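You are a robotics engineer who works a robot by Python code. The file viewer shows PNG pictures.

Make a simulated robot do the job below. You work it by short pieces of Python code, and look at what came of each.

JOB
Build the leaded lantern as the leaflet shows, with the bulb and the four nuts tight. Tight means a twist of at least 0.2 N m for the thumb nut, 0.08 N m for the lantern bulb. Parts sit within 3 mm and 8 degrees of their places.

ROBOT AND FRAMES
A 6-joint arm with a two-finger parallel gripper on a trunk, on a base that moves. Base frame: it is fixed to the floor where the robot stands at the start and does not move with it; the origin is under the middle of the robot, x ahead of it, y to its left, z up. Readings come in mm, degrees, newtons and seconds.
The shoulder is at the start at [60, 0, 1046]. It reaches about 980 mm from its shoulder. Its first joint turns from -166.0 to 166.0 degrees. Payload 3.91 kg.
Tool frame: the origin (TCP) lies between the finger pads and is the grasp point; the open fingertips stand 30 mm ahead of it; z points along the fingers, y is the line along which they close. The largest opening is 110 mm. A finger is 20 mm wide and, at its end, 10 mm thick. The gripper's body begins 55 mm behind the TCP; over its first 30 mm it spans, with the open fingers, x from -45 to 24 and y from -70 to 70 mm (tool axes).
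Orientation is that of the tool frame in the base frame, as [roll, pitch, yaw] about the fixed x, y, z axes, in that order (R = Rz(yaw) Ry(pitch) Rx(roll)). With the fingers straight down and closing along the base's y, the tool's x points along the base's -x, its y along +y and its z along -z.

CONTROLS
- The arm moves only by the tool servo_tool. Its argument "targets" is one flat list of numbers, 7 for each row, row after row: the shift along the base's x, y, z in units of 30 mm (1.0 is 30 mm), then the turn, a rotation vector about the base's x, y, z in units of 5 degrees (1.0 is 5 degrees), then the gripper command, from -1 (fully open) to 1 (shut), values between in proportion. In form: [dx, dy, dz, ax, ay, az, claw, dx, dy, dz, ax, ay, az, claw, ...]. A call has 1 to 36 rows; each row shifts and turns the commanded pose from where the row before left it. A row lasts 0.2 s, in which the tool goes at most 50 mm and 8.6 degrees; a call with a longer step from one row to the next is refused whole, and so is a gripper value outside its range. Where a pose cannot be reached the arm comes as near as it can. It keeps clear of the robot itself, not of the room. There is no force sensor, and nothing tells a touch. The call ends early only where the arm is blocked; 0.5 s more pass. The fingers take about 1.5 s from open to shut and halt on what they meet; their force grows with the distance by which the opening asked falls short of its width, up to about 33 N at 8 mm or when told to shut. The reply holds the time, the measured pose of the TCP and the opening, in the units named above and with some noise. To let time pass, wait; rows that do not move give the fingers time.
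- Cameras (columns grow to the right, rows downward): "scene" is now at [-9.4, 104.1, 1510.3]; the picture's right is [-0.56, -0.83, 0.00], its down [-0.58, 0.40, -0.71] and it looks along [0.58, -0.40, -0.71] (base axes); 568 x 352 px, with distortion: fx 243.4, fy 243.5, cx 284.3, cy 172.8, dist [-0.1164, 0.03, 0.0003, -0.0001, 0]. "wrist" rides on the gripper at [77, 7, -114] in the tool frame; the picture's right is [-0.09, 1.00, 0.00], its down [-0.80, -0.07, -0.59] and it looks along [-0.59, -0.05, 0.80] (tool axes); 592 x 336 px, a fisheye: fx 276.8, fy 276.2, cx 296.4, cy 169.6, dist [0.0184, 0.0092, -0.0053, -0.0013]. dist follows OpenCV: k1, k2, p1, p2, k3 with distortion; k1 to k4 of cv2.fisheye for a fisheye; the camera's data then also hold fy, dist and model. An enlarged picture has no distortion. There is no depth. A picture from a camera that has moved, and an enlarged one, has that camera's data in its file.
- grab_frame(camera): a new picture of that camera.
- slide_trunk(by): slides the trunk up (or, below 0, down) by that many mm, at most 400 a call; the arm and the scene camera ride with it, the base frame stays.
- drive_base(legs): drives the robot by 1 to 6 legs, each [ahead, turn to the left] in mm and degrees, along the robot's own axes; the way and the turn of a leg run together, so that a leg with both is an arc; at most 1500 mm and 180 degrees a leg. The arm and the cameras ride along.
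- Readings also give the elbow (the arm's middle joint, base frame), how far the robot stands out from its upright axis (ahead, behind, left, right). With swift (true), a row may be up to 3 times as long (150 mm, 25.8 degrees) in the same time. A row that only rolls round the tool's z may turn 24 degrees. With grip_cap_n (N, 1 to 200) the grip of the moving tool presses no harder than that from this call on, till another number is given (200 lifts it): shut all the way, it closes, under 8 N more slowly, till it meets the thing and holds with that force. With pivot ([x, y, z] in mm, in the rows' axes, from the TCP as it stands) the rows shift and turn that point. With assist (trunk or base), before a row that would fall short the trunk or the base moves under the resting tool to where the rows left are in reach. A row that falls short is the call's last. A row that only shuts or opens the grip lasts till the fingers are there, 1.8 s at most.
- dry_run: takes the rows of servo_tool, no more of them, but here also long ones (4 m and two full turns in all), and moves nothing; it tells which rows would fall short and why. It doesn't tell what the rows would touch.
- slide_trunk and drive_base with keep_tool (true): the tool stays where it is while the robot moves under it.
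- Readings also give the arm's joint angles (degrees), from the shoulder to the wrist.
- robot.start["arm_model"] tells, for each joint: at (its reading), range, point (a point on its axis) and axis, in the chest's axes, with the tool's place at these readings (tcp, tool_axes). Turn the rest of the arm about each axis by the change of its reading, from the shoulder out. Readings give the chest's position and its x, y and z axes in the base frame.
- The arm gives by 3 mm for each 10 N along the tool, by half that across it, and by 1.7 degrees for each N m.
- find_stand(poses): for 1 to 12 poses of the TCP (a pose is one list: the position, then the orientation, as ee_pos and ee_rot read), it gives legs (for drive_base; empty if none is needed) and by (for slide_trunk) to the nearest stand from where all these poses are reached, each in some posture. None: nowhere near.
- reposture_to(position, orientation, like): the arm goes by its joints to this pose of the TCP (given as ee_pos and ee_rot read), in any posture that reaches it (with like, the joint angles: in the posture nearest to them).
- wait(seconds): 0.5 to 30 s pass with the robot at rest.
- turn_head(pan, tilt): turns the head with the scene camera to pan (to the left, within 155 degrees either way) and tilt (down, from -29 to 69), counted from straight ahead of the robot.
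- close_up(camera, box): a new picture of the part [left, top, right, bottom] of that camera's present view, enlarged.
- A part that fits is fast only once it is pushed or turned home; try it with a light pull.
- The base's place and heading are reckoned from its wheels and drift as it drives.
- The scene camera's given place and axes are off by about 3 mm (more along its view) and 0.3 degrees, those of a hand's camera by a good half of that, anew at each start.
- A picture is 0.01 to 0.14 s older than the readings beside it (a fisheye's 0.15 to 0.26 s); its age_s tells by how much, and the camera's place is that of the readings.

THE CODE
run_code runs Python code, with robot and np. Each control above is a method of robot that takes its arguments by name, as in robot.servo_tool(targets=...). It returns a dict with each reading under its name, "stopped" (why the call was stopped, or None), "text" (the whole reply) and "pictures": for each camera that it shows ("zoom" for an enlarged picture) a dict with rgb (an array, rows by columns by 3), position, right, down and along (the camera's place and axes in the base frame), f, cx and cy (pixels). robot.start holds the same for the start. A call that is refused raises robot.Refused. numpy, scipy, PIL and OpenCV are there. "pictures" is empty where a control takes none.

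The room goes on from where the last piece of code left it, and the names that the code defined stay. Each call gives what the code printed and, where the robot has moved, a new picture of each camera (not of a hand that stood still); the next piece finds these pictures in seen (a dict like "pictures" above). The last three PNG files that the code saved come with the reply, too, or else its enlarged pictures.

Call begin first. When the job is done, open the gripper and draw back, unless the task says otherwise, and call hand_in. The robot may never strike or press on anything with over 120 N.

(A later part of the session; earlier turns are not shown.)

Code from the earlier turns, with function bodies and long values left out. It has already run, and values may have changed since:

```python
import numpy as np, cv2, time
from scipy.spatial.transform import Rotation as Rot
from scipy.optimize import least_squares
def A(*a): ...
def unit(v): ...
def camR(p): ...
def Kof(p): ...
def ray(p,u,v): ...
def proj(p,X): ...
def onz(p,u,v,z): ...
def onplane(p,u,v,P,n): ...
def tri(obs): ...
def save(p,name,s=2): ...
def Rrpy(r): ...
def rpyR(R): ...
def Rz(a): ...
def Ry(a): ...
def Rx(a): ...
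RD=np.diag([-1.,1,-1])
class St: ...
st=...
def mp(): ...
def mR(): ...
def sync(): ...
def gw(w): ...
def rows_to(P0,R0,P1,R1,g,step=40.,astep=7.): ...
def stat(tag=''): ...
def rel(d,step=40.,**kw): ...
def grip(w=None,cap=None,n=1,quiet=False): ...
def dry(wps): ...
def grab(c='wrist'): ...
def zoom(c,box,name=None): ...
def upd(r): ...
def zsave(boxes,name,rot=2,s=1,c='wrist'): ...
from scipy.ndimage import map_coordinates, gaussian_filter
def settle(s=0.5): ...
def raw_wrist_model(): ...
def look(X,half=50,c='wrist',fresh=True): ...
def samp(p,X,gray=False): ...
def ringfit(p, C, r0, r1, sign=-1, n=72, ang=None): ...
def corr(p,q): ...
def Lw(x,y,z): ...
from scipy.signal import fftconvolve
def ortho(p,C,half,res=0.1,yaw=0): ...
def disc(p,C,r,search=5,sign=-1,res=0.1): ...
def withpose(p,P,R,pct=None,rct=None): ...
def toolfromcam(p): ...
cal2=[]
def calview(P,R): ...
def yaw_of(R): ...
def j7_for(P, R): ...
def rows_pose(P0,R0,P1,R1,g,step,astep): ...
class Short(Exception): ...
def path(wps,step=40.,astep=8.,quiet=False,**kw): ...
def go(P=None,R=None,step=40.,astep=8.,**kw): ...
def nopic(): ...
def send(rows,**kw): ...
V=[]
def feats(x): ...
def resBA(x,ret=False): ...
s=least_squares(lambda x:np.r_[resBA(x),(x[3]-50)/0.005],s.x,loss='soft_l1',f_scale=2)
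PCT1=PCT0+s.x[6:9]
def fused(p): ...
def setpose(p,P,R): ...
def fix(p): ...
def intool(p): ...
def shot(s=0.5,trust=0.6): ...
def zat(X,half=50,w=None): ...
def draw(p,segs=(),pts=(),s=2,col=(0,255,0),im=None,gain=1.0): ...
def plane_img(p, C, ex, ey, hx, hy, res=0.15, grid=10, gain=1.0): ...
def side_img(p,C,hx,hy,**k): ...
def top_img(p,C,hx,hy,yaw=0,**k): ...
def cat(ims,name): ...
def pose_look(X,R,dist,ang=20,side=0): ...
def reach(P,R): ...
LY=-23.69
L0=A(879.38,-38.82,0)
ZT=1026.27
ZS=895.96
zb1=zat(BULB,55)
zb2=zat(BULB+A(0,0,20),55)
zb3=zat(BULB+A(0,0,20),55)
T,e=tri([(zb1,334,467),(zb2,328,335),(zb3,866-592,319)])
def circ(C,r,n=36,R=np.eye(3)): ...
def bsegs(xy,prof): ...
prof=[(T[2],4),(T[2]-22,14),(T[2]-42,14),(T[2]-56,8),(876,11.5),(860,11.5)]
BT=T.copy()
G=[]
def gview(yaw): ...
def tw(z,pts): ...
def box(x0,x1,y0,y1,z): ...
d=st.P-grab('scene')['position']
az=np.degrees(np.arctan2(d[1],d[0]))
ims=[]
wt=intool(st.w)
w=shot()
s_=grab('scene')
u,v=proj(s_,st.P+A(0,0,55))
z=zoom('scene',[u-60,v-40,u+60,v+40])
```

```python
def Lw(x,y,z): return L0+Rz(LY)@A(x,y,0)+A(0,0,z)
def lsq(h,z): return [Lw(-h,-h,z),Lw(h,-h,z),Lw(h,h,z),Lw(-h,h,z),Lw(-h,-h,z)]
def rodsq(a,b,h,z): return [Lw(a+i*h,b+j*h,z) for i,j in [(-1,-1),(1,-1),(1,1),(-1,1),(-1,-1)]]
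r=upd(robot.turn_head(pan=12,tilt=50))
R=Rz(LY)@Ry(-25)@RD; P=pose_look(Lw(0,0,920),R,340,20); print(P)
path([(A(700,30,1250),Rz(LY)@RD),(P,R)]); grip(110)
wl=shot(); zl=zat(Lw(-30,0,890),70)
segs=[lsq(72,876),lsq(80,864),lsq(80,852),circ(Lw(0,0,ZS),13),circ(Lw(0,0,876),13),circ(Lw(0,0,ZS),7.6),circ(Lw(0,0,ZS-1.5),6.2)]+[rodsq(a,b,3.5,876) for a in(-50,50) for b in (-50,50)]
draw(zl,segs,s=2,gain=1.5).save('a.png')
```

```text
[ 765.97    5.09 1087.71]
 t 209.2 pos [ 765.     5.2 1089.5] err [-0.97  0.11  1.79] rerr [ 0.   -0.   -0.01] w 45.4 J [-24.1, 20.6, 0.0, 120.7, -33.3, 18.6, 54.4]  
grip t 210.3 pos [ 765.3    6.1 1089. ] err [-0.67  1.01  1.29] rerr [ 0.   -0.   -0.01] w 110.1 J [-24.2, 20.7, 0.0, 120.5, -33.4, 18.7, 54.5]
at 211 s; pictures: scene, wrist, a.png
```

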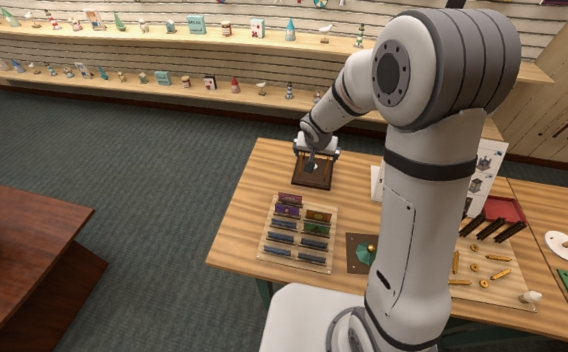

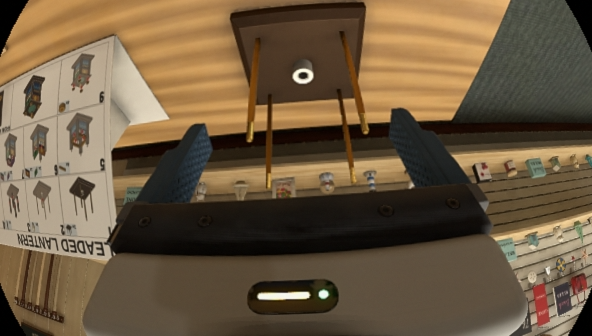

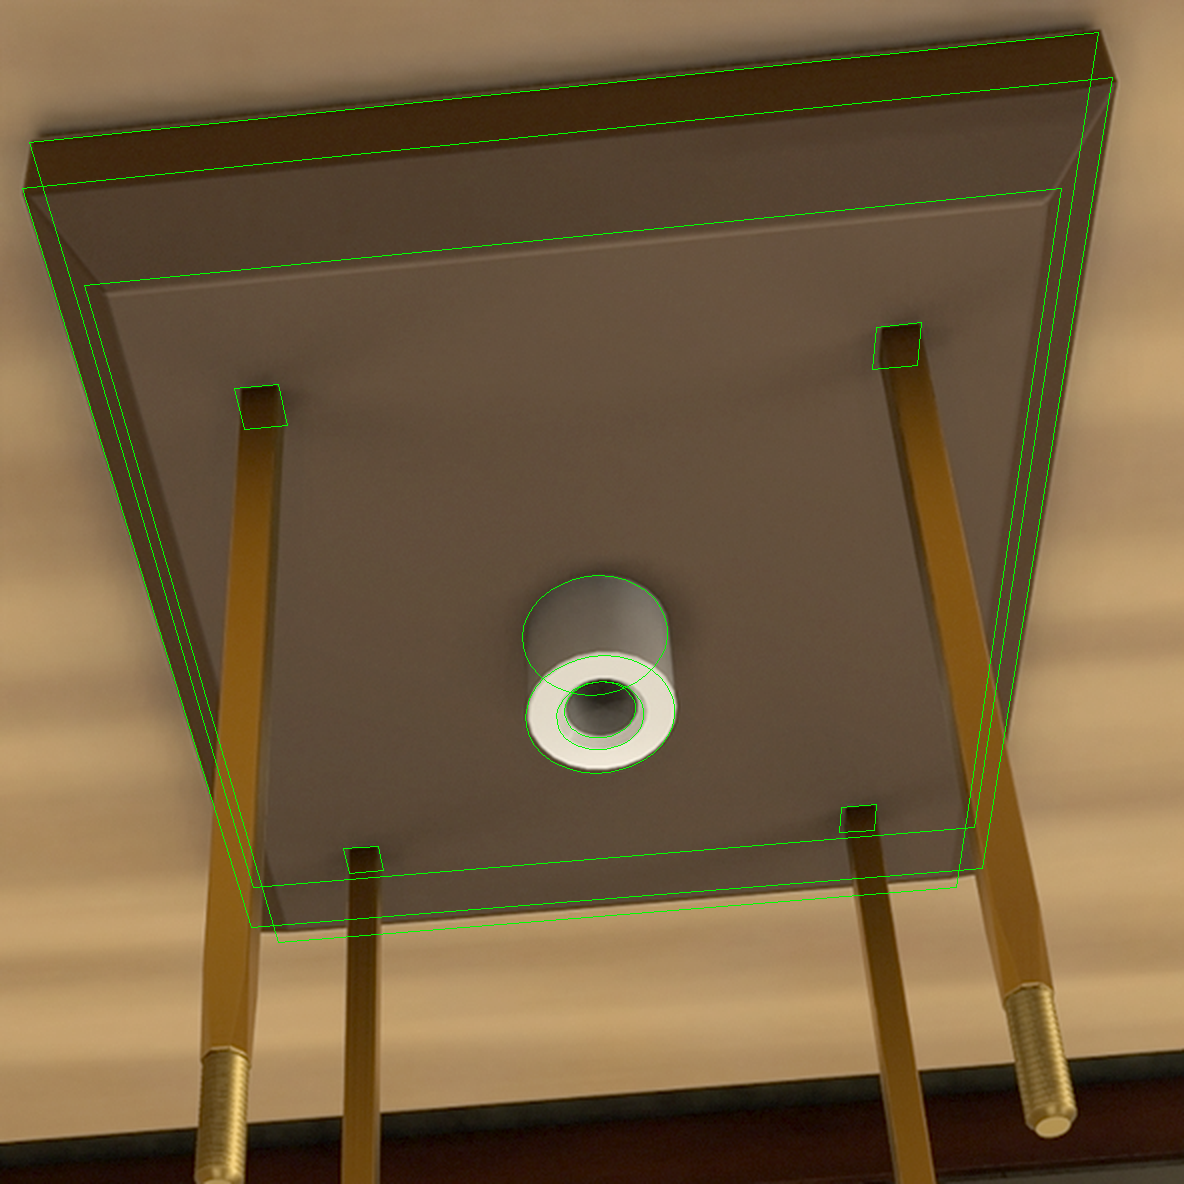

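```python
grip(50)
RB=Rz(-80)@RD
path([(A(720,-10,1200),Rz(LY)@RD),(A(500,-350,1200),Rz(-60)@RD),(A(242.1,-554.35,1100),RB),(A(242.1,-554.35,975),RB)])
w=shot(trust=1)
go(A(242.1,-554.35,925),RB,step=15); w=shot()
zb=zat(BT+A(0,0,-20),55)
prof=[(BT[2],3.5),(BT[2]-18,14.5),(BT[2]-40,14.5)]
print(w['TP'])
draw(zb,bsegs(BT,prof),s=1.5).save('a.png')
```

```text
grip t 212.0 pos [ 764.8    6.3 1088.9] err [-0.67  0.54  0.55] rerr [-0.01 -0.02 -0.01] w 50.6 J [-24.2, 20.7, 0.0, 120.6, -33.4, 18.7, 54.6]  
 t 218.1 pos [ 242.2 -553.7  972.4] err [ 0.1   0.65 -2.6 ] rerr [-0.15  0.28  0.3 ] w 50.6 J [67.3, 46.1, 0.0, 92.5, -0.2, 41.4, -10.7]  
 t 219.7 pos [ 242.9 -555.   924.9] err [ 0.8  -0.65 -0.1 ] rerr [-0.02  0.1  -0.2 ] w 50.6 J [67.2, 50.9, 0.0, 91.8, -0.2, 37.2, -10.1]  
[ 242.56 -554.41  925.1 ]
at 220 s; pictures: scene, wrist, a.png
```

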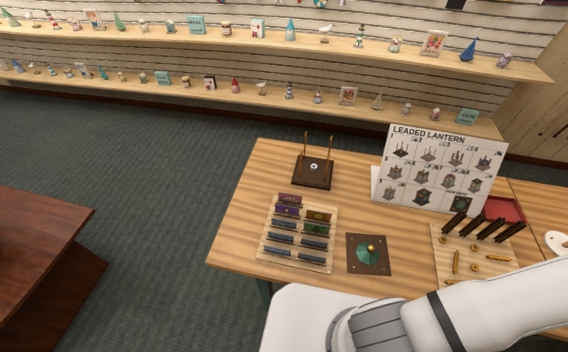

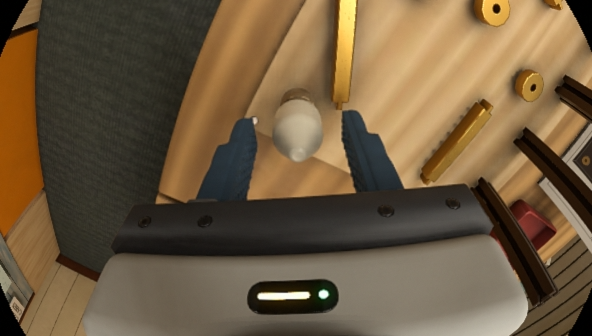

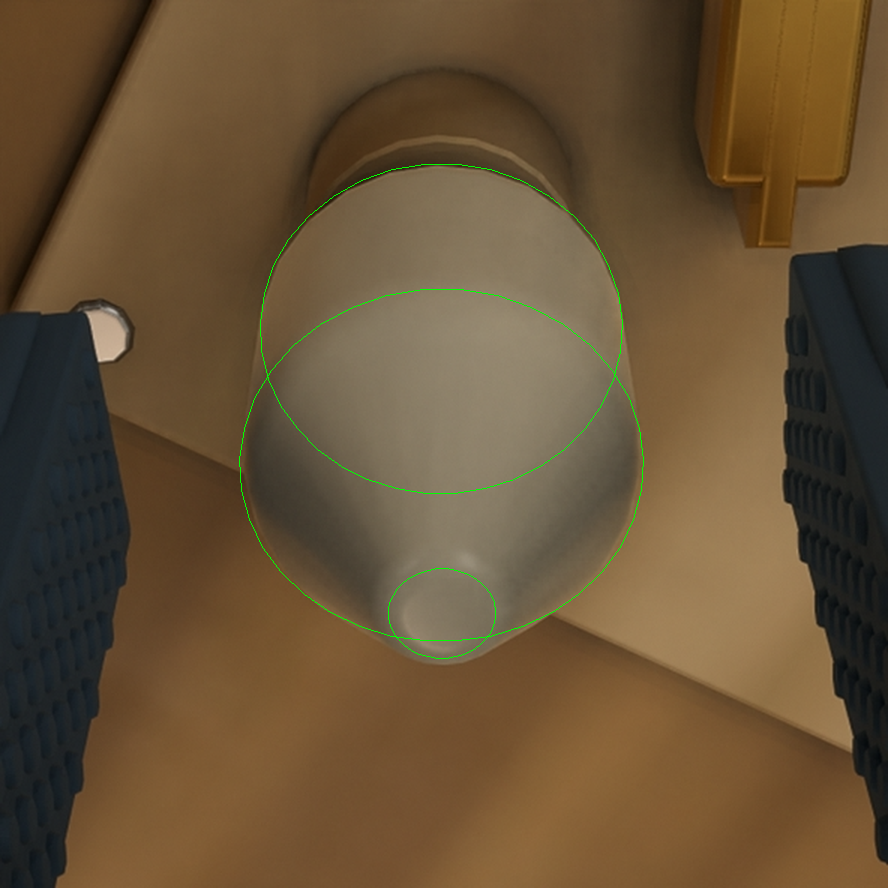

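```python
go(A(242.1,-554.35,924),RB,step=15)
grip(None,cap=12); grip(None)
w=shot(); Pg=w['TP'].copy(); print(Pg)
rel([0,0,30],step=10); rel([0,0,120])
w=shot(); zb=zat(w['TP']+A(0,0,-20),55); zt=intool(zb)
dz=Pg[2]-BT[2]
bprof=[(dz,3.5),(dz+18,14.5),(dz+40,14.5),(dz+67,6)]
draw(zt,[circ(A(0,0,z),r) for z,r in bprof],s=1.5).save('a.png')
```

```text
t 220.8 pos [ 242.4 -555.5  923. ] err [ 0.3  -1.15 -1.  ] rerr [-0.03  0.2  -0.2 ] w 50.6 J [67.2, 51.0, 0.0, 91.8, -0.2, 37.1, -10.1]  
grip t 223.3 pos [ 242.  -555.4  923.1] err [-0.1  -1.05 -0.9 ] rerr [-0.23 -0.45 -0.3 ] w 27.5 J [67.5, 51.0, 0.0, 91.9, 0.6, 37.0, -11.0]  
grip t 223.7 pos [ 242.  -555.4  923.1] err [-0.1  -1.05 -0.9 ] rerr [-0.26 -0.25 -0.2 ] w 27.5 J [67.4, 51.0, 0.0, 91.9, 0.6, 37.0, -11.0]  
[ 242.44 -554.21  923.77]
 t 225.2 pos [ 241.8 -553.1  954.8] err [-0.5   1.16  0.94] rerr [-0.15 -0.08 -0.1 ] w 27.5 J [67.5, 47.9, 0.0, 92.4, 0.6, 39.6, -11.0]  
 t 226.3 pos [ 240.3 -556.9 1076. ] err [-2.   -2.64  2.14] rerr [-0.15 -0.08 -0.1 ] w 27.5 J [67.6, 37.2, 0.0, 90.0, 0.5, 52.7, -10.9]
at 227 s; pictures: scene, wrist, a.png
```

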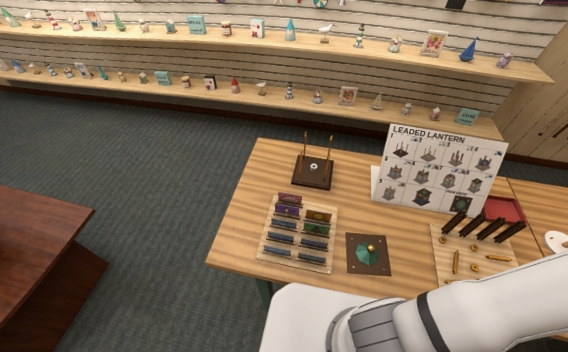

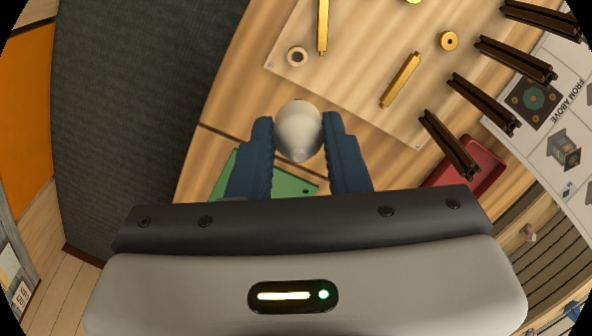

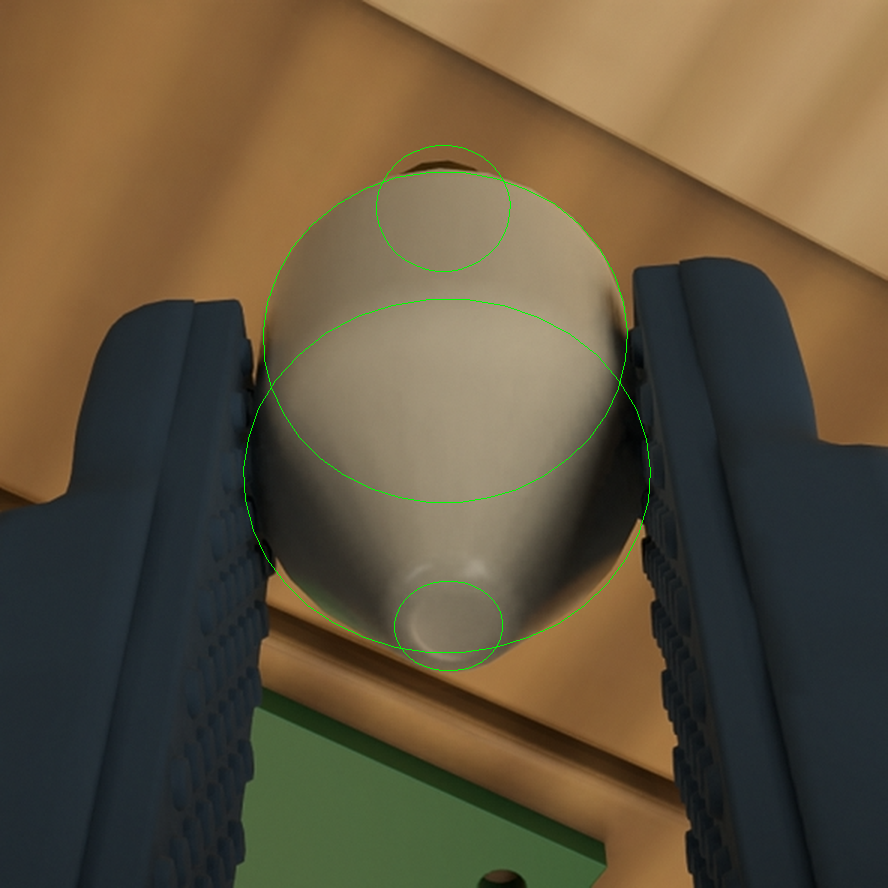

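```python
path([(A(300,-520,1200),RB),(A(550,-250,1250),Rz(-40)@RD),(A(680,100,1350),Rz(-15)@RD)])
w=shot(); r=upd(robot.turn_head(pan=12,tilt=40)); s_=grab('scene'); u,v=proj(s_,st.P+A(0,0,-25)); z=zoom('scene',[u-40,v-28,u+40,v+28]); z['TP'],z['TR']=w['TP'],w['TR']
side_img(z,w['TP'],35,85,res=0.2,gain=1.3).crop((0,300,350,850)).save('a.png')
```

```text
t 232.1 pos [ 680.6   99.6 1350.4] err [ 0.6 -0.4  0.4] rerr [0.01 0.41 0.1 ] w 27.5 J [-32.0, 4.3, 0.0, 94.7, 0.0, 81.4, 23.7]
at 234 s; pictures: scene, wrist, a.png
```

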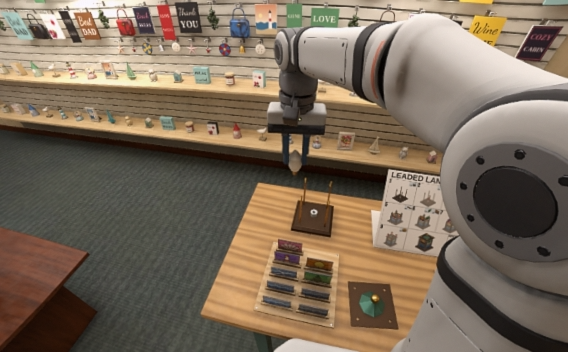

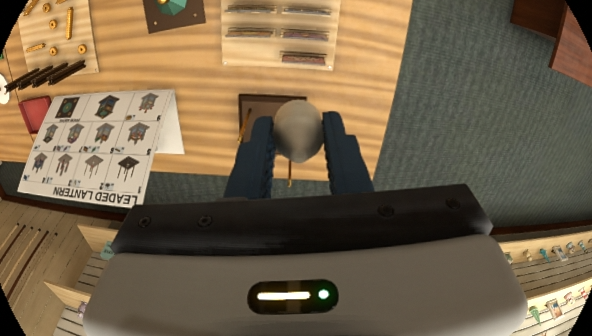

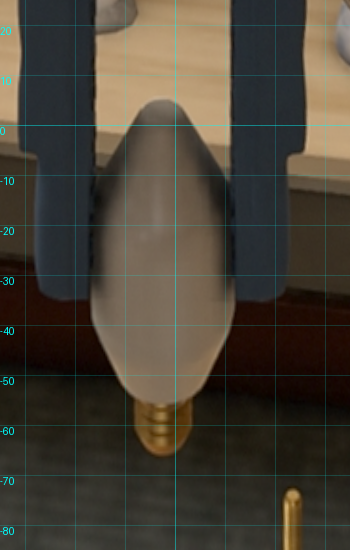

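```python
lib7=r'''
def Lw(x,y,z): return L0+Rz(LY)@A(x,y,0)+A(0,0,z)
def toL(X): X=np.asarray(X,float); return (X-L0)@Rz(LY)
def LW(X): return np.asarray(X,float)@Rz(LY).T+L0
def lum(p):
    if '_l' not in p: p['_l']=gaussian_filter(np.asarray(p['rgb'],float).mean(-1),0.5)
    return p['_l']
def edge_search(p,X,T,Nout,rng=3.,sign=0,minc=4.,step=0.2):
    # X points, T tangents, Nout outward dirs (3D); returns uv found, image normals, ok
    uv=np.atleast_2d(proj(p,X)); t=np.atleast_2d(proj(p,X+0.5*T))-uv; t/=np.linalg.norm(t,axis=1)[:,None]; n=np.stack([-t[:,1],t[:,0]],1)
    o=np.atleast_2d(proj(p,X+0.5*Nout))-uv; n*=np.sign((n*o).sum(1))[:,None]
    s=np.arange(-rng-1,rng+1.01,step); L=lum(p); H,W=L.shape; g=0
    for k in (-1.5,0,1.5):
        q=uv[:,None,:]+s[None,:,None]*n[:,None,:]+k*t[:,None,:]; g=g+map_coordinates(L,[q[...,1],q[...,0]],order=1,mode='nearest')/3
    d=np.gradient(gaussian_filter(g,(0,0.6/step)),axis=1)/step; d=np.abs(d) if sign==0 else sign*d
    m=int(1/step); d[:,:m]=-1e9; d[:,-m:]=-1e9; k=d.argmax(1); i=np.arange(len(k)); k=np.clip(k,m+1,len(s)-m-2)
    a,b,c=d[i,k-1],d[i,k],d[i,k+1]; off=np.clip(0.5*(a-c)/np.minimum(a-2*b+c,-1e-9),-1,1)
    ok=(b>minc)&(b>=a)&(b>=c)&(uv[:,0]>3)&(uv[:,0]<W-4)&(uv[:,1]>3)&(uv[:,1]<H-4)
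    return uv+(s[k]+off*step)[:,None]*n,n,ok
BD=A(80,864,852,80)
def base_pts(p,bd=None):
    bd=BD if bd is None else bd; c=toL(p['position']); X=[];T=[];N=[]; t=np.arange(-74,75,2.)
    for k in range(4):
        n=Rz(90*k)@A(1,0,0); tt=Rz(90*k)@A(0,1,0); out=c@n>bd[0]
        h,z=(bd[3],bd[2]) if out else (bd[0],bd[1])
        if (-c@n+h)/(c[2]-z)>0.95: continue
        X.append(h*n+t[:,None]*tt+A(0,0,z)); T.append(np.tile(tt,(len(t),1))); N.append(np.tile(n,(len(t),1)))
    return LW(np.vstack(X)),np.vstack(T)@Rz(LY).T,np.vstack(N)@Rz(LY).T
def clear_of_hand(p,X,width=None):
    width=st.r['gripper_width'] if width is None else width
    c=PCT1; Xt=(X-p['TP'])@p['TR']; d=Xt-c; ok=(-d[:,0]/d[:,2]<0.85)
    for zz in np.arange(-55,33,4.):
        q=c+d*((zz-c[2])/d[:,2])[:,None]; ay=np.abs(q[:,1]); ok&=~((np.abs(q[:,0])<13)&(ay>width/2-2)&(ay<width/2+(13 if zz>2 else 22)))
    return ok
def base_obs(p,rng=3.,width=None,bd=None):
    X,T,N=base_pts(p,bd); f,n,ok=edge_search(p,X,T,N,rng,sign=1,minc=6); ok&=clear_of_hand(p,X,width)
    return X[ok],f[ok],n[ok],ok
def pnp(w,extra=(),width=None,sp=0.5,sr=0.05,verbose=True):
    P0,R0=w['TP'],w['TR']; q=np.zeros(6)
    mk=lambda q,p=w:setpose(p,P0+q[:3],Rot.from_rotvec(q[3:],degrees=True).as_matrix()@R0)
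    lum(w)
    for rng in (4,2):
        X,f,n,ok=base_obs(mk(q),rng,width)
        def res(q):
            p=mk(q); e=((np.atleast_2d(proj(p,X))-f)*n).sum(1)/0.15; e=np.sign(e)*np.sqrt(np.log1p(e*e))*0.4
            o=[e,q[:3]/sp,q[3:]/sr]
            for z,Xw,uv in extra: o.append((proj(mk(q,z),Xw)-uv)/0.6)
            return np.concatenate(o)
        q=least_squares(res,q).x
    p=mk(q); e=((np.atleast_2d(proj(p,X))-f)*n).sum(1)
    if verbose: print(' pnp n',len(X),'med',round(float(np.median(np.abs(e))),3),'corr',q)
    p['_obs']=(X,f,e); return p
'''
exec(lib7); open('/workdir/lib7.py','w').write(lib7)
BAx=s.x.copy() if len(s.x)>20 else None
ws=[]
for k,o in enumerate(cal2):
    if len(o['f'])<4: continue
    q=BAx[12+6*k:18+6*k]; P=V[k]['m'][0][0]+q[:3]; R=Rot.from_rotvec(q[3:],degrees=True).as_matrix()@V[k]['m'][0][1]
    p=setpose(o['w'],P,R); X,f,n,ok=base_obs(p,3,110); ws.append((p,f,n,ok))
def rb(bd):
    return np.concatenate([((proj(p,base_pts(p,bd)[0][ok])-f)*n).sum(1) for p,f,n,ok in ws]+[(bd-A(80,864,852,80))*0.1])
sb=least_squares(rb,A(80,864,852,80),loss='cauchy',f_scale=0.2); print(sb.x,np.median(np.abs(sb.fun)),len(sb.fun)); BD=sb.x
for p,f,n,ok in ws:
    p2=pnp(fix(p),width=110,verbose=False); print(len(p2['_obs'][0]),'pnp-true',p2['TP']-p['TP'],'fused-true',fix(p)['TP']-p['TP'])
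```

```text
[ 79.4  865.17 846.08  80.12] 0.2407434427868059 2593
209 pnp-true [ 0.17 -0.18 -0.18] fused-true [-0.64 -0.88  0.73]
233 pnp-true [ 0.51  0.67 -1.76] fused-true [ 0.52 -0.49  0.97]
206 pnp-true [ 0.07  0.88 -1.71] fused-true [0.54 0.15 0.63]
210 pnp-true [-0.01 -0.24  0.61] fused-true [ 0.91 -0.32  1.38]
207 pnp-true [ 0.89  0.07 -1.65] fused-true [-0.07 -0.31  0.28]
158 pnp-true [-0.03  0.57 -0.9 ] fused-true [0.15 0.45 0.61]
297 pnp-true [-0.15  0.9  -2.03] fused-true [0.4  0.3  0.93]
297 pnp-true [ 0.7   0.16 -2.15] fused-true [0.15 0.1  0.93]
253 pnp-true [-0.28 -0.18  0.14] fused-true [-0.4  -0.97  0.36]
213 pnp-true [ 0.53  0.49 -0.78] fused-true [-0.02 -0.08  0.82]
297 pnp-true [ 0.2  -0.75 -2.19] fused-true [-0.85  0.39  0.84]
at 234 s; pictures: none, as the robot has not moved
```

```python
lib8=r'''
def TIPS(): return [Lw(a*50,b*50,ZT) for a,b in [(-1,-1),(-1,1),(1,-1),(1,1)]]
def disc2(p,C,r,search=3,res=0.1):
    o=[disc(p,C,r,search,sg,res) for sg in (-1,1)]; return max(o,key=lambda t:t[3])
def pnp_pts(w,obs,sp=0.45,sr=0.05,verbose=True):
    P0,R0=w['TP'],w['TR']
    mk=lambda q,p=w:setpose(p,P0+q[:3],Rot.from_rotvec(q[3:],degrees=True).as_matrix()@R0)
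    def res(q): return np.concatenate([q[:3]/sp,q[3:]/sr]+[(proj(mk(q,z),X)-uv)/0.5 for z,X,uv in obs])
    s=least_squares(res,np.zeros(6)); p=mk(s.x)
    if verbose: print(' pnp n',len(obs),'corr',s.x,'res',np.round(s.fun[6:]*0.5,1).tolist())
    return p
def tip_obs(w,which=range(4)):
    obs=[]
    for i in which:
        t=TIPS()[i]; u,v=proj(w,t)
        if not(15<u<577 and 6<v<200) or not clear_of_hand(w,t[None])[0]: continue
        z=zat(t,25,w); C,rad,e,sc=disc2(z,t,1.97)
        if sc>0.5 and e<0.06 and abs(rad-1.97)<0.12: obs.append((z,t,proj(z,C)))
    return obs
def reg(which=range(4),s=0.5,verbose=True):
    w=shot(s); obs=tip_obs(w,which)
    if obs:
        w=pnp_pts(w,obs,verbose=verbose); st.w=w; st.P=w['TP'].copy()
    elif verbose: print(' no tips seen')
    return w
def RL(y=0): return Rz(LY+y)@RD
'''
exec(lib8); open('/workdir/lib8.py','w').write(lib8)
r=upd(robot.turn_head(pan=12,tilt=50))
path([(Lw(-40,0,1200),RL(180)),(Lw(0,0,1110),RL(180))])
w=reg(); print(toL(st.P))
go(Lw(0,0,1060),RL(180),step=20); w=reg(); print(toL(st.P))
go(Lw(0,0,ZS+65+12),RL(180),step=15); w=shot(); print(toL(st.P))
z=zat(Lw(0,0,ZS+8),45)
draw(z,[circ(Lw(0,0,ZS),13),circ(Lw(0,0,876),13),circ(Lw(0,0,ZS),7.6)],s=1.5).save('a.png')
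```

```text
t 240.4 pos [ 881.3  -38.2 1111. ] err [1.92 0.62 1.  ] rerr [0.22 0.01 0.29] w 27.5 J [-16.6, 41.1, 0.0, 76.8, 0.2, 62.2, -163.3]  
 pnp n 2 corr [-0.82 -0.55 -0.03 -0.01  0.02  0.  ] res [0.0, -0.0, 0.1, 0.1]
[   0.91    0.01 1111.15]
 t 242.1 pos [ 879.   -38.1 1059.8] err [-0.38  0.72 -0.2 ] rerr [0.22 0.01 0.19] w 27.5 J [-16.7, 44.3, 0.0, 79.5, 0.2, 56.2, -163.3]  
 pnp n 2 corr [ 0.02 -0.77 -0.08 -0.01  0.   -0.01] res [0.0, -0.0, 0.0, -0.0]
[  -0.4    -0.24 1059.8 ]
 t 244.2 pos [880.1 -37.  971.4] err [ 0.72  1.82 -1.56] rerr [-0.27  0.12 -0.31] w 27.5 J [-16.9, 51.5, 0.0, 81.0, -0.4, 47.6, -162.1]  
[ -0.     0.79 972.52]
at 245 s; pictures: scene, wrist, a.png
```

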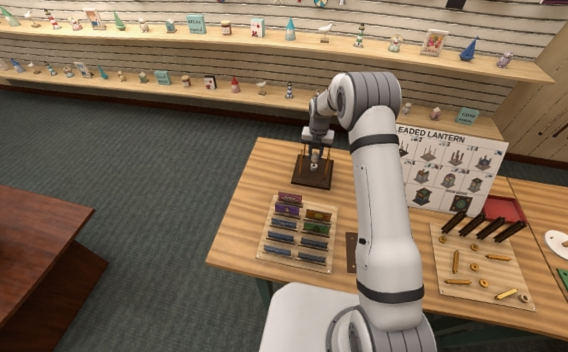

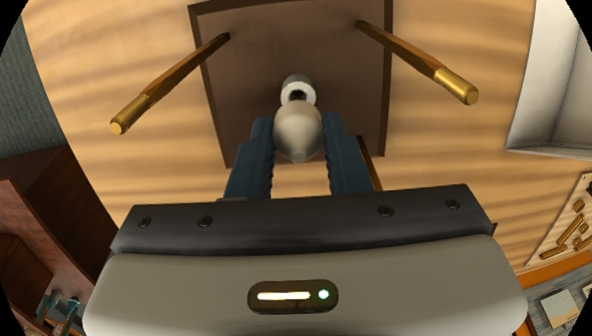

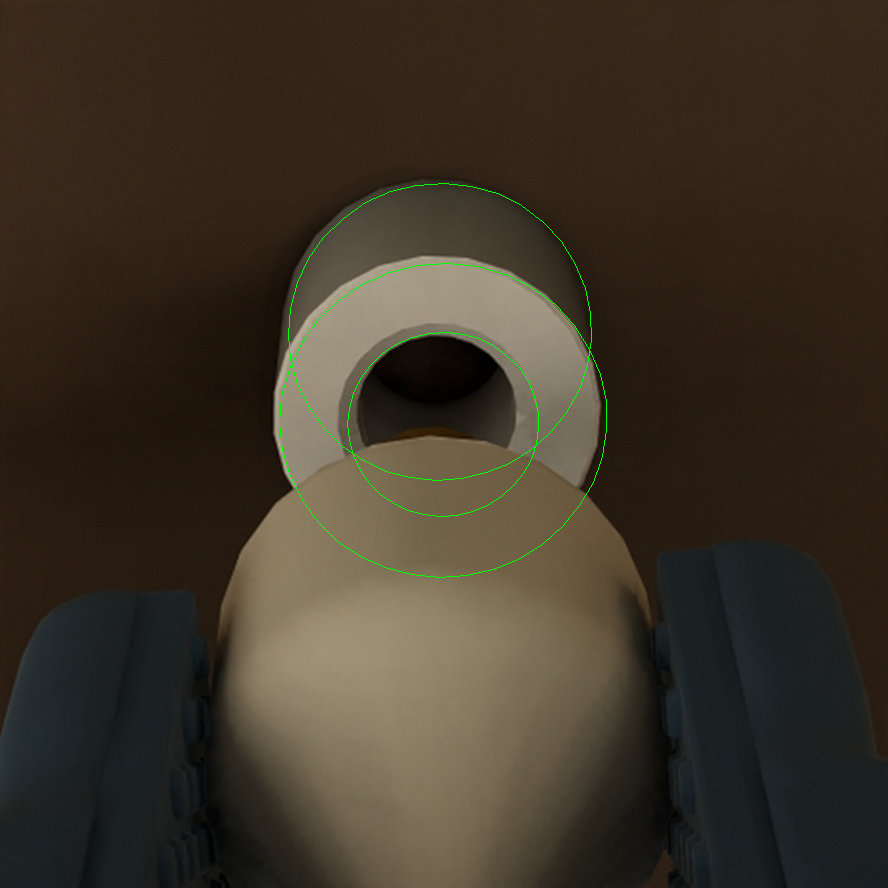

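```python
lib9=r'''
def sock_obs(w,span=100):
    C=Lw(0,0,ZS); z=zat(C,30,w); d=w['position']-C; a0=np.degrees(np.arctan2(d[1],d[0]))
    C2,rad,e=ringfit(z,C,11,15,-1,ang=a0+np.linspace(-span,span,60))
    return [(z,C,proj(z,C2))] if e<0.1 and abs(rad-12.9)<0.3 else []
def regs(span=100,s=0.5,verbose=True):
    w=shot(s); obs=tip_obs(w)+sock_obs(w,span)
    if obs: w=pnp_pts(w,obs,verbose=verbose); st.w=w; st.P=w['TP'].copy()
    return w
def lstat(tag=''):
    w=st.w; print(tag,'L',toL(w['TP']),'tilt/yaw',Rot.from_matrix(Rz(-yaw_of(w['TR']))@w['TR']@RD.T).as_rotvec(degrees=True)[:2],round((yaw_of(w['TR'])-LY+180)%360-180,2),'w',st.r['gripper_width'])
'''
exec(lib9); open('/workdir/lib9.py','w').write(lib9)
w=regs(); lstat()
go(Lw(0,0,ZS+65+3),RL(180),step=10); w=regs(); lstat()
nopic()
```

```text
pnp n 2 corr [-0.25  0.05  0.12 -0.01 -0.04  0.01] res [0.0, 0.1, -0.0, -0.1]
 L [ -0.66   0.82 972.35] tilt/yaw [0.35 0.02] 179.8 w 27.5
 t 245.8 pos [878.4 -40.2 964.1] err [-0.98 -1.38  0.14] rerr [0.22 0.01 0.19] w 27.5 J [-16.6, 52.2, 0.0, 81.0, 0.2, 46.8, -163.4]  
 pnp n 1 corr [ 1.17  0.48 -0.34  0.01 -0.02 -0.  ] res [-0.1, -0.1]
 L [ -0.06  -0.53 963.52] tilt/yaw [-0.19 -0.12] -179.73 w 27.5
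at 246 s; pictures: scene, wrist, none.png
```

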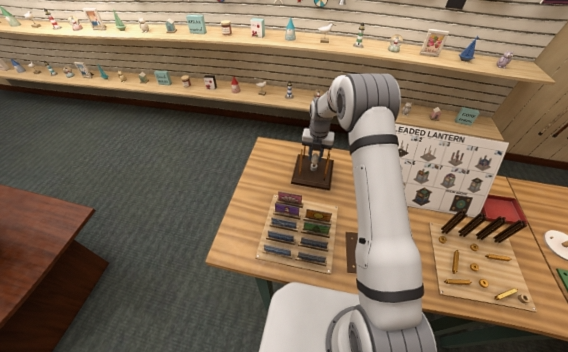

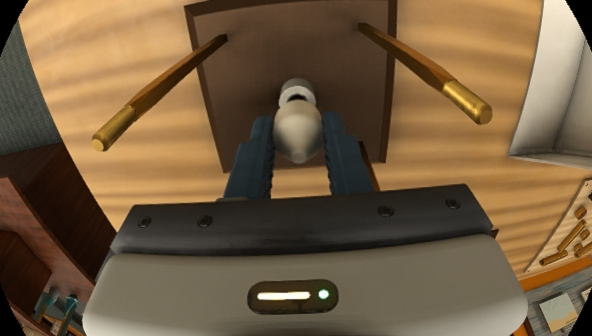

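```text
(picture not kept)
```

```python
w=st.w; ims=[]
for i,t in enumerate(TIPS()):
    u,v=proj(w,t); print(i,u,v,clear_of_hand(w,t[None]))
    if 15<u<577 and 6<v<200:
        z=zat(t,25,w); print(disc2(z,t,1.97)); ims.append(top_img(z,t,8,8,res=0.05,grid=2))
C=Lw(0,0,ZS); z=zat(C,30,w); d=w['position']-C; a0=np.degrees(np.arctan2(d[1],d[0])); print(ringfit(z,C,11,15,-1,ang=a0+np.linspace(-100,100,60)))
cat(ims,'a.png')
```

```text
0 408.65275281808704 308.402737386766 [False]
1 205.69401428988306 316.4927605027475 [False]
2 485.9345397506453 117.77332442208898 [ True]
(array([ 908.73, -102.72, 1026.27]), np.float64(1.9156209915350055), np.float64(0.13424931842650834), np.float64(0.5493241147616188))
3 97.30963495352873 145.71375177629233 [ True]
(array([ 943.6 ,  -16.53, 1026.27]), np.float64(1.9381810525050502), np.float64(0.15710144635647993), np.float64(0.4097973501854814))
(array([879.36, -38.82, 895.96]), np.float64(12.940367774204354), np.float64(0.020470393675449117))
at 246 s; pictures: a.png
```

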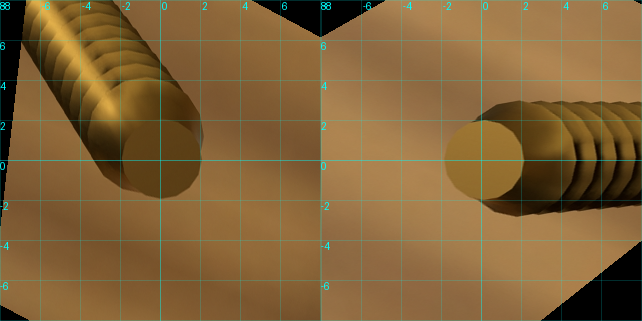

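```python
lib10=r'''
def ringfit_c(p,C,r,band=0.3,n=48,ang=None,fixr=False,sm=2):
    C=np.array(C,float); th=np.linspace(0,2*np.pi,n,endpoint=False) if ang is None else np.radians(ang)
    for it in range(2):
        rr=np.arange(r-band-0.2,r+band+0.2,0.03)
        X=C+np.stack([np.outer(np.cos(th),rr),np.outer(np.sin(th),rr),0*np.outer(th,rr)],-1)
        g=gaussian_filter(samp(p,X),(0,sm,0)); d=np.linalg.norm(np.gradient(g,axis=1),axis=2); d[:,:5]=0; d[:,-5:]=0; k=d.argmax(1)
        pts=X[np.arange(len(th)),k,:2]
        s=least_squares(lambda q:np.r_[np.hypot(*(pts-q[:2]).T)-q[2],(q[2]-r)*(30 if fixr else 0)],[C[0],C[1],r],loss='cauchy',f_scale=0.06)
        C[:2]=s.x[:2]
    return C,s.x[2],np.median(np.abs(s.fun))
def disc2(p,C,r,search=2.5,res=0.08,ang=None):
    half=search+r+1; im=gaussian_filter(np.log(ortho(p,C,half,res)+20),(1.0,1.0,0)); gy,gx=np.gradient(im,axis=(0,1))
    xx_,yy_,xy_=(gx*gx).sum(2),(gy*gy).sum(2),(gx*gy).sum(2); k=1/(xx_+yy_+0.015**2); a=(xx_-yy_)*k; b=2*xy_*k
    n=int((r+0.5)/res); yy,xx=np.mgrid[-n:n+1,-n:n+1]*res; rr=np.hypot(xx,yy)+1e-9; w=np.exp(-0.5*((rr-r)/0.08)**2); w/=w.sum()
    sc=fftconvolve(a,w*(xx*xx-yy*yy)/rr**2,'same')+fftconvolve(b,w*2*xx*yy/rr**2,'same')
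    m=int((r+1)/res); sc[:m]=-1; sc[-m:]=-1; sc[:,:m]=-1; sc[:,-m:]=-1
    i,j=np.unravel_index(sc.argmax(),sc.shape); C1=np.asarray(C,float)+A(half-i*res,half-j*res,0)
    C2,rad,e=ringfit_c(p,C1,r)
    return C2,rad,e,sc.max()
def tip_obs(w,which=range(4),dbg=False):
    obs=[]
    for i in which:
        t=TIPS()[i]; u,v=proj(w,t)
        if not(15<u<577 and 6<v<200) or not clear_of_hand(w,t[None])[0]: continue
        z=zat(t,25,w); C,rad,e,sc=disc2(z,t,1.97)
        if dbg: print(i,C-t,rad,e,sc)
        if sc>0.35 and e<0.06 and abs(rad-1.97)<0.1: obs.append((z,t,proj(z,C)))
    return obs
'''
exec(lib10); open('/workdir/lib10.py','w').write(lib10)
tip_obs(st.w,dbg=True)
zb0=intool(zat(st.w['TP']+A(0,0,-10),30))
def bulbtip():
    z=intool(zat(st.w['TP']+A(0,0,-10),30)); 
    a=np.float32(zb0['rgb'].mean(-1)); b=np.float32(z['rgb'].mean(-1)); return z
zc=963.5
go(Lw(0,0.,zc),RL(180),step=5,quiet=True)
for k in range(3):
    zc-=2; rel([0,0,-2],quiet=True); P_=st.P.copy(); w=regs(80,verbose=False); lstat('cmd z %.1f'%zc)
z=intool(zat(w['TP']+A(0,0,-30),55))
draw(z,[circ(A(0,0,zz),r) for zz,r in bprof[:3]],s=1).save('a.png')
```

```text
2 [ 0.09 -0.06  0.  ] 1.978064167653835 0.009809320343769468 0.7519896988463526
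3 [ 0.03 -0.13  0.  ] 1.9770223779118041 0.013856739041122834 0.8897361912236864
cmd z 961.5 L [  0.41  -0.3  961.8 ] tilt/yaw [-0.16 -0.07] -179.74 w 27.5
cmd z 959.5 L [  0.55  -0.23 960.48] tilt/yaw [-0.14 -0.08] -179.74 w 27.5
cmd z 957.5 L [  0.12  -0.27 957.72] tilt/yaw [-0.16 -0.07] -179.73 w 27.5
at 250 s; pictures: scene, wrist, a.png
```

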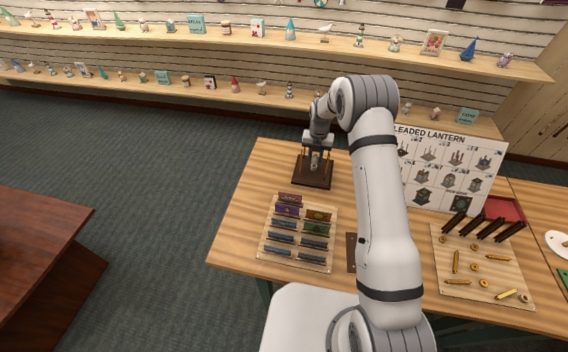

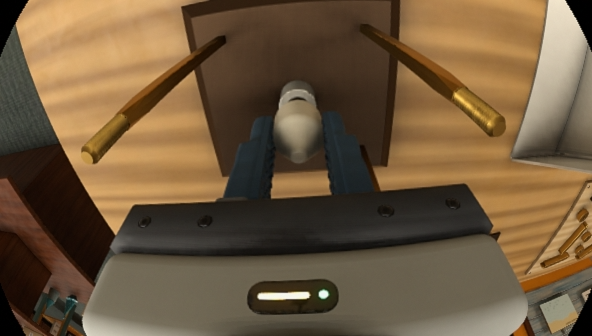

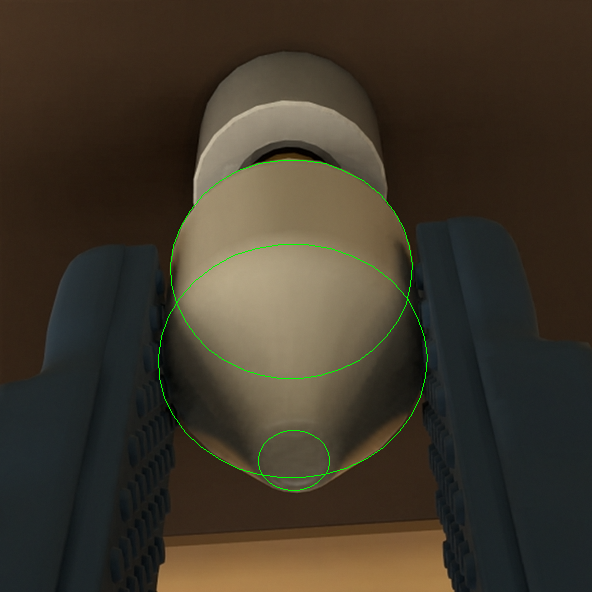

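```python
def bulb_slip():
    z=intool(zat(st.w['TP']+A(0,0,-30),50)); C,rad,e=ringfit_c(z,A(0,0,dz+40),14.5,band=1.0,ang=np.linspace(-60,60,50),fixr=True); return C[:2]
print(bulb_slip())
zprev=957.72
for k in range(6):
    zc-=1.5; rel([0,0,-1.5],quiet=True); w=regs(70,verbose=False); lstat('cmd z %.1f'%zc); b=bulb_slip(); print(b)
    if w['TP'][2]-zc>1.3 or b[0]<-0.5: break
nopic()
```

```text
[ 0.11 -0.02]
cmd z 956.0 L [  0.25  -0.26 956.38] tilt/yaw [-0.13 -0.11] -179.73 w 27.5
[ 0.09 -0.02]
cmd z 954.5 L [ -0.27  -0.06 954.46] tilt/yaw [-0.09  0.06] 179.99 w 27.5
[-0.    0.01]
cmd z 953.0 L [ -0.3    0.02 954.46] tilt/yaw [-0.02  0.11] 179.97 w 27.5
[-0.    0.05]
at 253 s; pictures: scene, wrist, none.png
```

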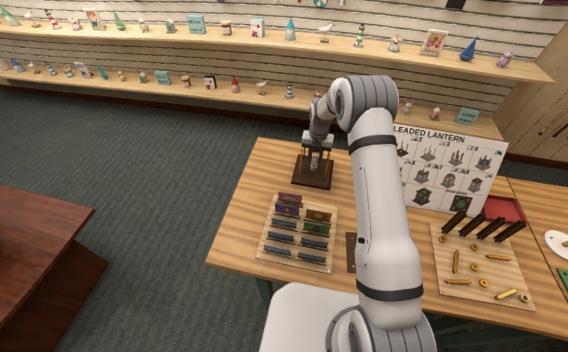

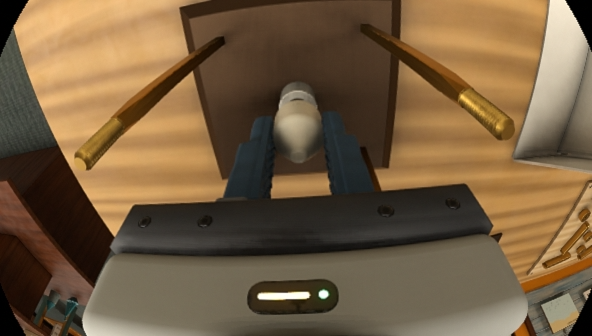

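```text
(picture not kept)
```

```python
lib11=r'''
def twist(deg,dz=0,astep=8.,dxy=(0,0),**kw):
    n=int(np.ceil(abs(deg)/astep)); rows=[[dxy[0]/n/30,dxy[1]/n/30,dz/n/30,0,0,deg/n/5,st.g]]*n
    st.R=Rz(deg)@st.R; st.P=st.P+A(dxy[0],dxy[1],dz); send(rows,**kw)
'''
exec(lib11); open('/workdir/lib11.py','w').write(lib11)
yc=180
for k in range(2):
    twist(-45,-0.2); zc-=0.2; yc-=45; w=regs(60,verbose=False); lstat('cmd z %.1f yaw %d'%(zc,yc)); print(bulb_slip(),st.r['joint angles'])
nopic()
```

```text
cmd z 952.8 yaw 135 L [ -0.3    0.47 953.47] tilt/yaw [0.09 0.15] 134.81 w 27.5
[-0.06  0.08] [-16.8, 53.1, 0.0, 80.9, -0.2, 45.9, -117.5]
cmd z 952.6 yaw 90 L [  0.17   0.23 953.77] tilt/yaw [0.15 0.05] 89.9 w 27.5
[-0.05  0.14] [-16.7, 53.4, 0.0, 80.5, 0.0, 46.3, -72.8]
at 257 s; pictures: scene, wrist, none.png
```

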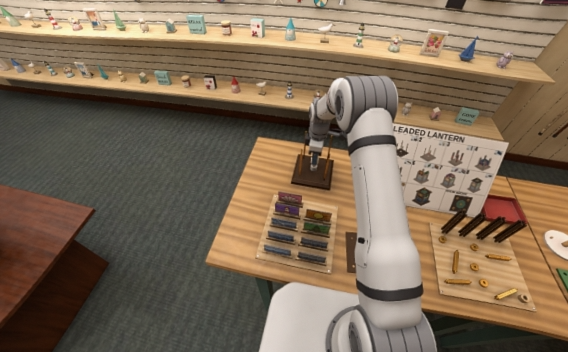

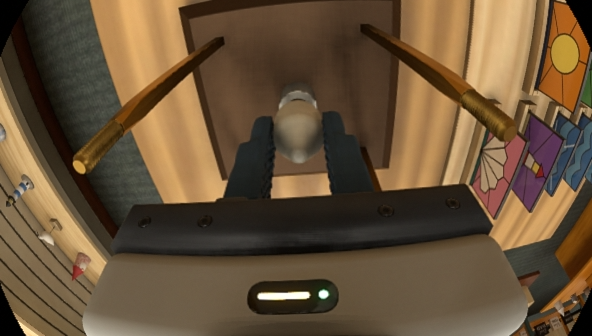

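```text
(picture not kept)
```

```python
for k in range(2):
    twist(-90,-0.7); zc-=0.7; yc-=90; w=regs(60,verbose=False); lstat('cmd z %.1f yaw %d'%(zc,yc)); print(bulb_slip(),st.r['joint angles'])
nopic()
```

```text
cmd z 951.9 yaw 0 L [  0.2   -0.05 953.17] tilt/yaw [0.04 0.04] 0.01 w 27.5
[-0.04  0.15] [-16.7, 53.3, 0.0, 80.8, 0.0, 46.0, 17.1]
cmd z 951.2 yaw -90 L [  0.13  -0.38 952.45] tilt/yaw [-0.21  0.34] -90.22 w 27.5
[-0.1   0.01] [-16.5, 53.4, 0.0, 80.6, 0.5, 46.1, 106.8]
at 263 s; pictures: scene, wrist, none.png
```

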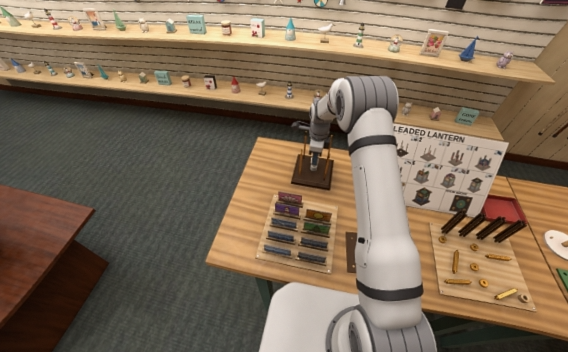

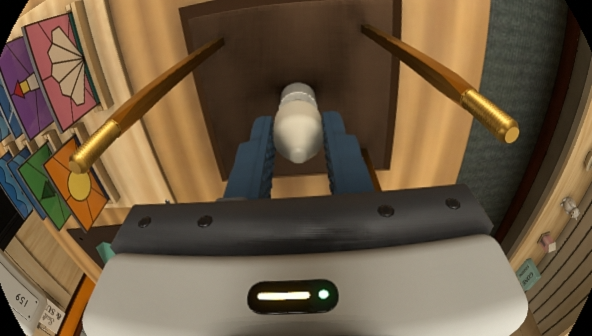

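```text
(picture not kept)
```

```python
def bulb_z():
    # bulb tip height from its silhouette, assuming it is on the socket axis
    w=st.w; z=zat(Lw(0,0,925),50); d=w['position']-L0; a0=np.degrees(np.arctan2(d[1],d[0]))
    zr=913.; 
    for it in range(2):
        C,rad,e=ringfit_c(z,Lw(0,0,zr),14.5,band=2.0 if it==0 else 0.6,ang=a0+np.linspace(-50,50,50),fixr=True)
        off=np.dot((C-L0)[:2],unit(d[:2])); zr-=off*(w['position'][2]-zr)/(np.linalg.norm(d[:2])-13.5)
    return round(zr+40,2)
print(bulb_z())
rel([0,0,1.0],quiet=True); grip(40,quiet=True)
twist(270,0,astep=20); yc=180; w=regs(60,verbose=False); lstat(); print(bulb_z())
go(Lw(0,0,952),RL(180),step=5,quiet=True); w=regs(60,verbose=False); lstat(); zc=w['TP'][2]
grip(None,cap=12,n=2,quiet=True)
for k in range(3):
    twist(-90,-0.7); zc-=0.7; yc-=90; w=regs(60,verbose=False); lstat('cmd z %.1f yaw %d'%(zc,yc)); print(bulb_slip(),bulb_z())
nopic()
```

```text
954.91
 L [  0.27   0.2  951.94] tilt/yaw [0.1  0.27] -179.98 w 40.5
954.82
 L [  0.48   0.25 951.63] tilt/yaw [0.08 0.28] 179.93 w 40.5
cmd z 950.9 yaw 90 L [  0.17  -0.59 950.99] tilt/yaw [0.11 0.03] 90.09 w 27.7
[-1.23  0.03] 954.22
cmd z 950.2 yaw 0 L [ -0.39  -0.05 950.38] tilt/yaw [0.06 0.31] -0.05 w 27.7
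[-1.17  0.07] 953.53
cmd z 949.5 yaw -90 L [  0.15   0.29 949.71] tilt/yaw [-0.25  0.02] -89.86 w 27.7
[-0.93 -0.03] 953.02
at 281 s; pictures: scene, wrist, none.png
```

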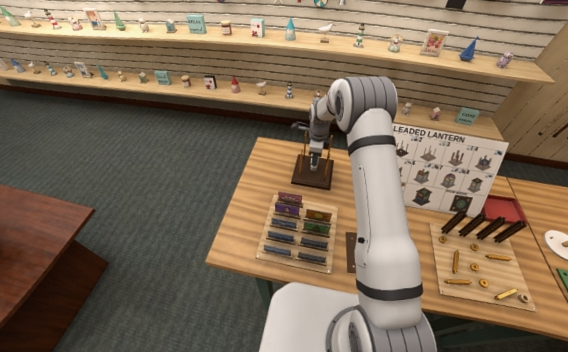

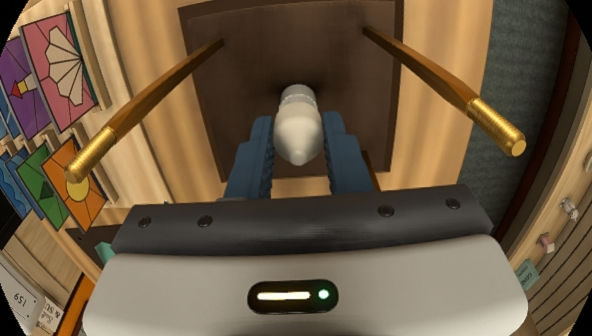

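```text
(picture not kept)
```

```python
grip(40,quiet=True)
twist(270,0,astep=20); yc=180; w=regs(60,verbose=False)
go(Lw(0,0,952),RL(180),step=5,quiet=True); w=regs(60,verbose=False); lstat(); zc=w['TP'][2]; bz=bulb_z(); print(bz)
grip(None,cap=8,n=2,quiet=True)
ims=[]
for k in range(6):
    twist(-45,-0.3); zc-=0.3; yc-=45; w=regs(60,verbose=False); lstat('cmd z %.1f yaw %d'%(zc,yc)); b=bulb_z(); print(b)
    z=intool(zat(w['TP']+A(0,0,-36),32)); ims.append(draw(z,s=0.5))
    if k>=1 and b>bz-0.33*(k+1)+0.5: break
cat(ims,'a.png')
```

```text
L [ -0.59   0.84 952.22] tilt/yaw [ 0.03 -0.15] -179.91 w 40.5
953.06
cmd z 951.9 yaw 135 L [ -0.36   0.58 951.63] tilt/yaw [ 0.18 -0.15] 135.19 w 27.8
952.71
cmd z 951.6 yaw 90 L [ -0.16   0.73 951.24] tilt/yaw [-0.28 -0.03] 89.91 w 27.5
952.37
cmd z 951.3 yaw 45 L [  0.27   0.51 951.08] tilt/yaw [-0.25 -0.15] 45.17 w 27.5
952.0
cmd z 951.0 yaw 0 L [  0.18   0.03 951.38] tilt/yaw [-0.01  0.07] -0.12 w 27.5
951.67
cmd z 950.7 yaw -45 L [ -0.24   0.09 951.56] tilt/yaw [ 0.05 -0.07] -45.15 w 27.5
951.54
cmd z 950.4 yaw -90 L [ -0.18   0.24 951.03] tilt/yaw [ 0.12 -0.24] -90.13 w 27.5
951.23
at 302 s; pictures: scene, wrist, a.png
```

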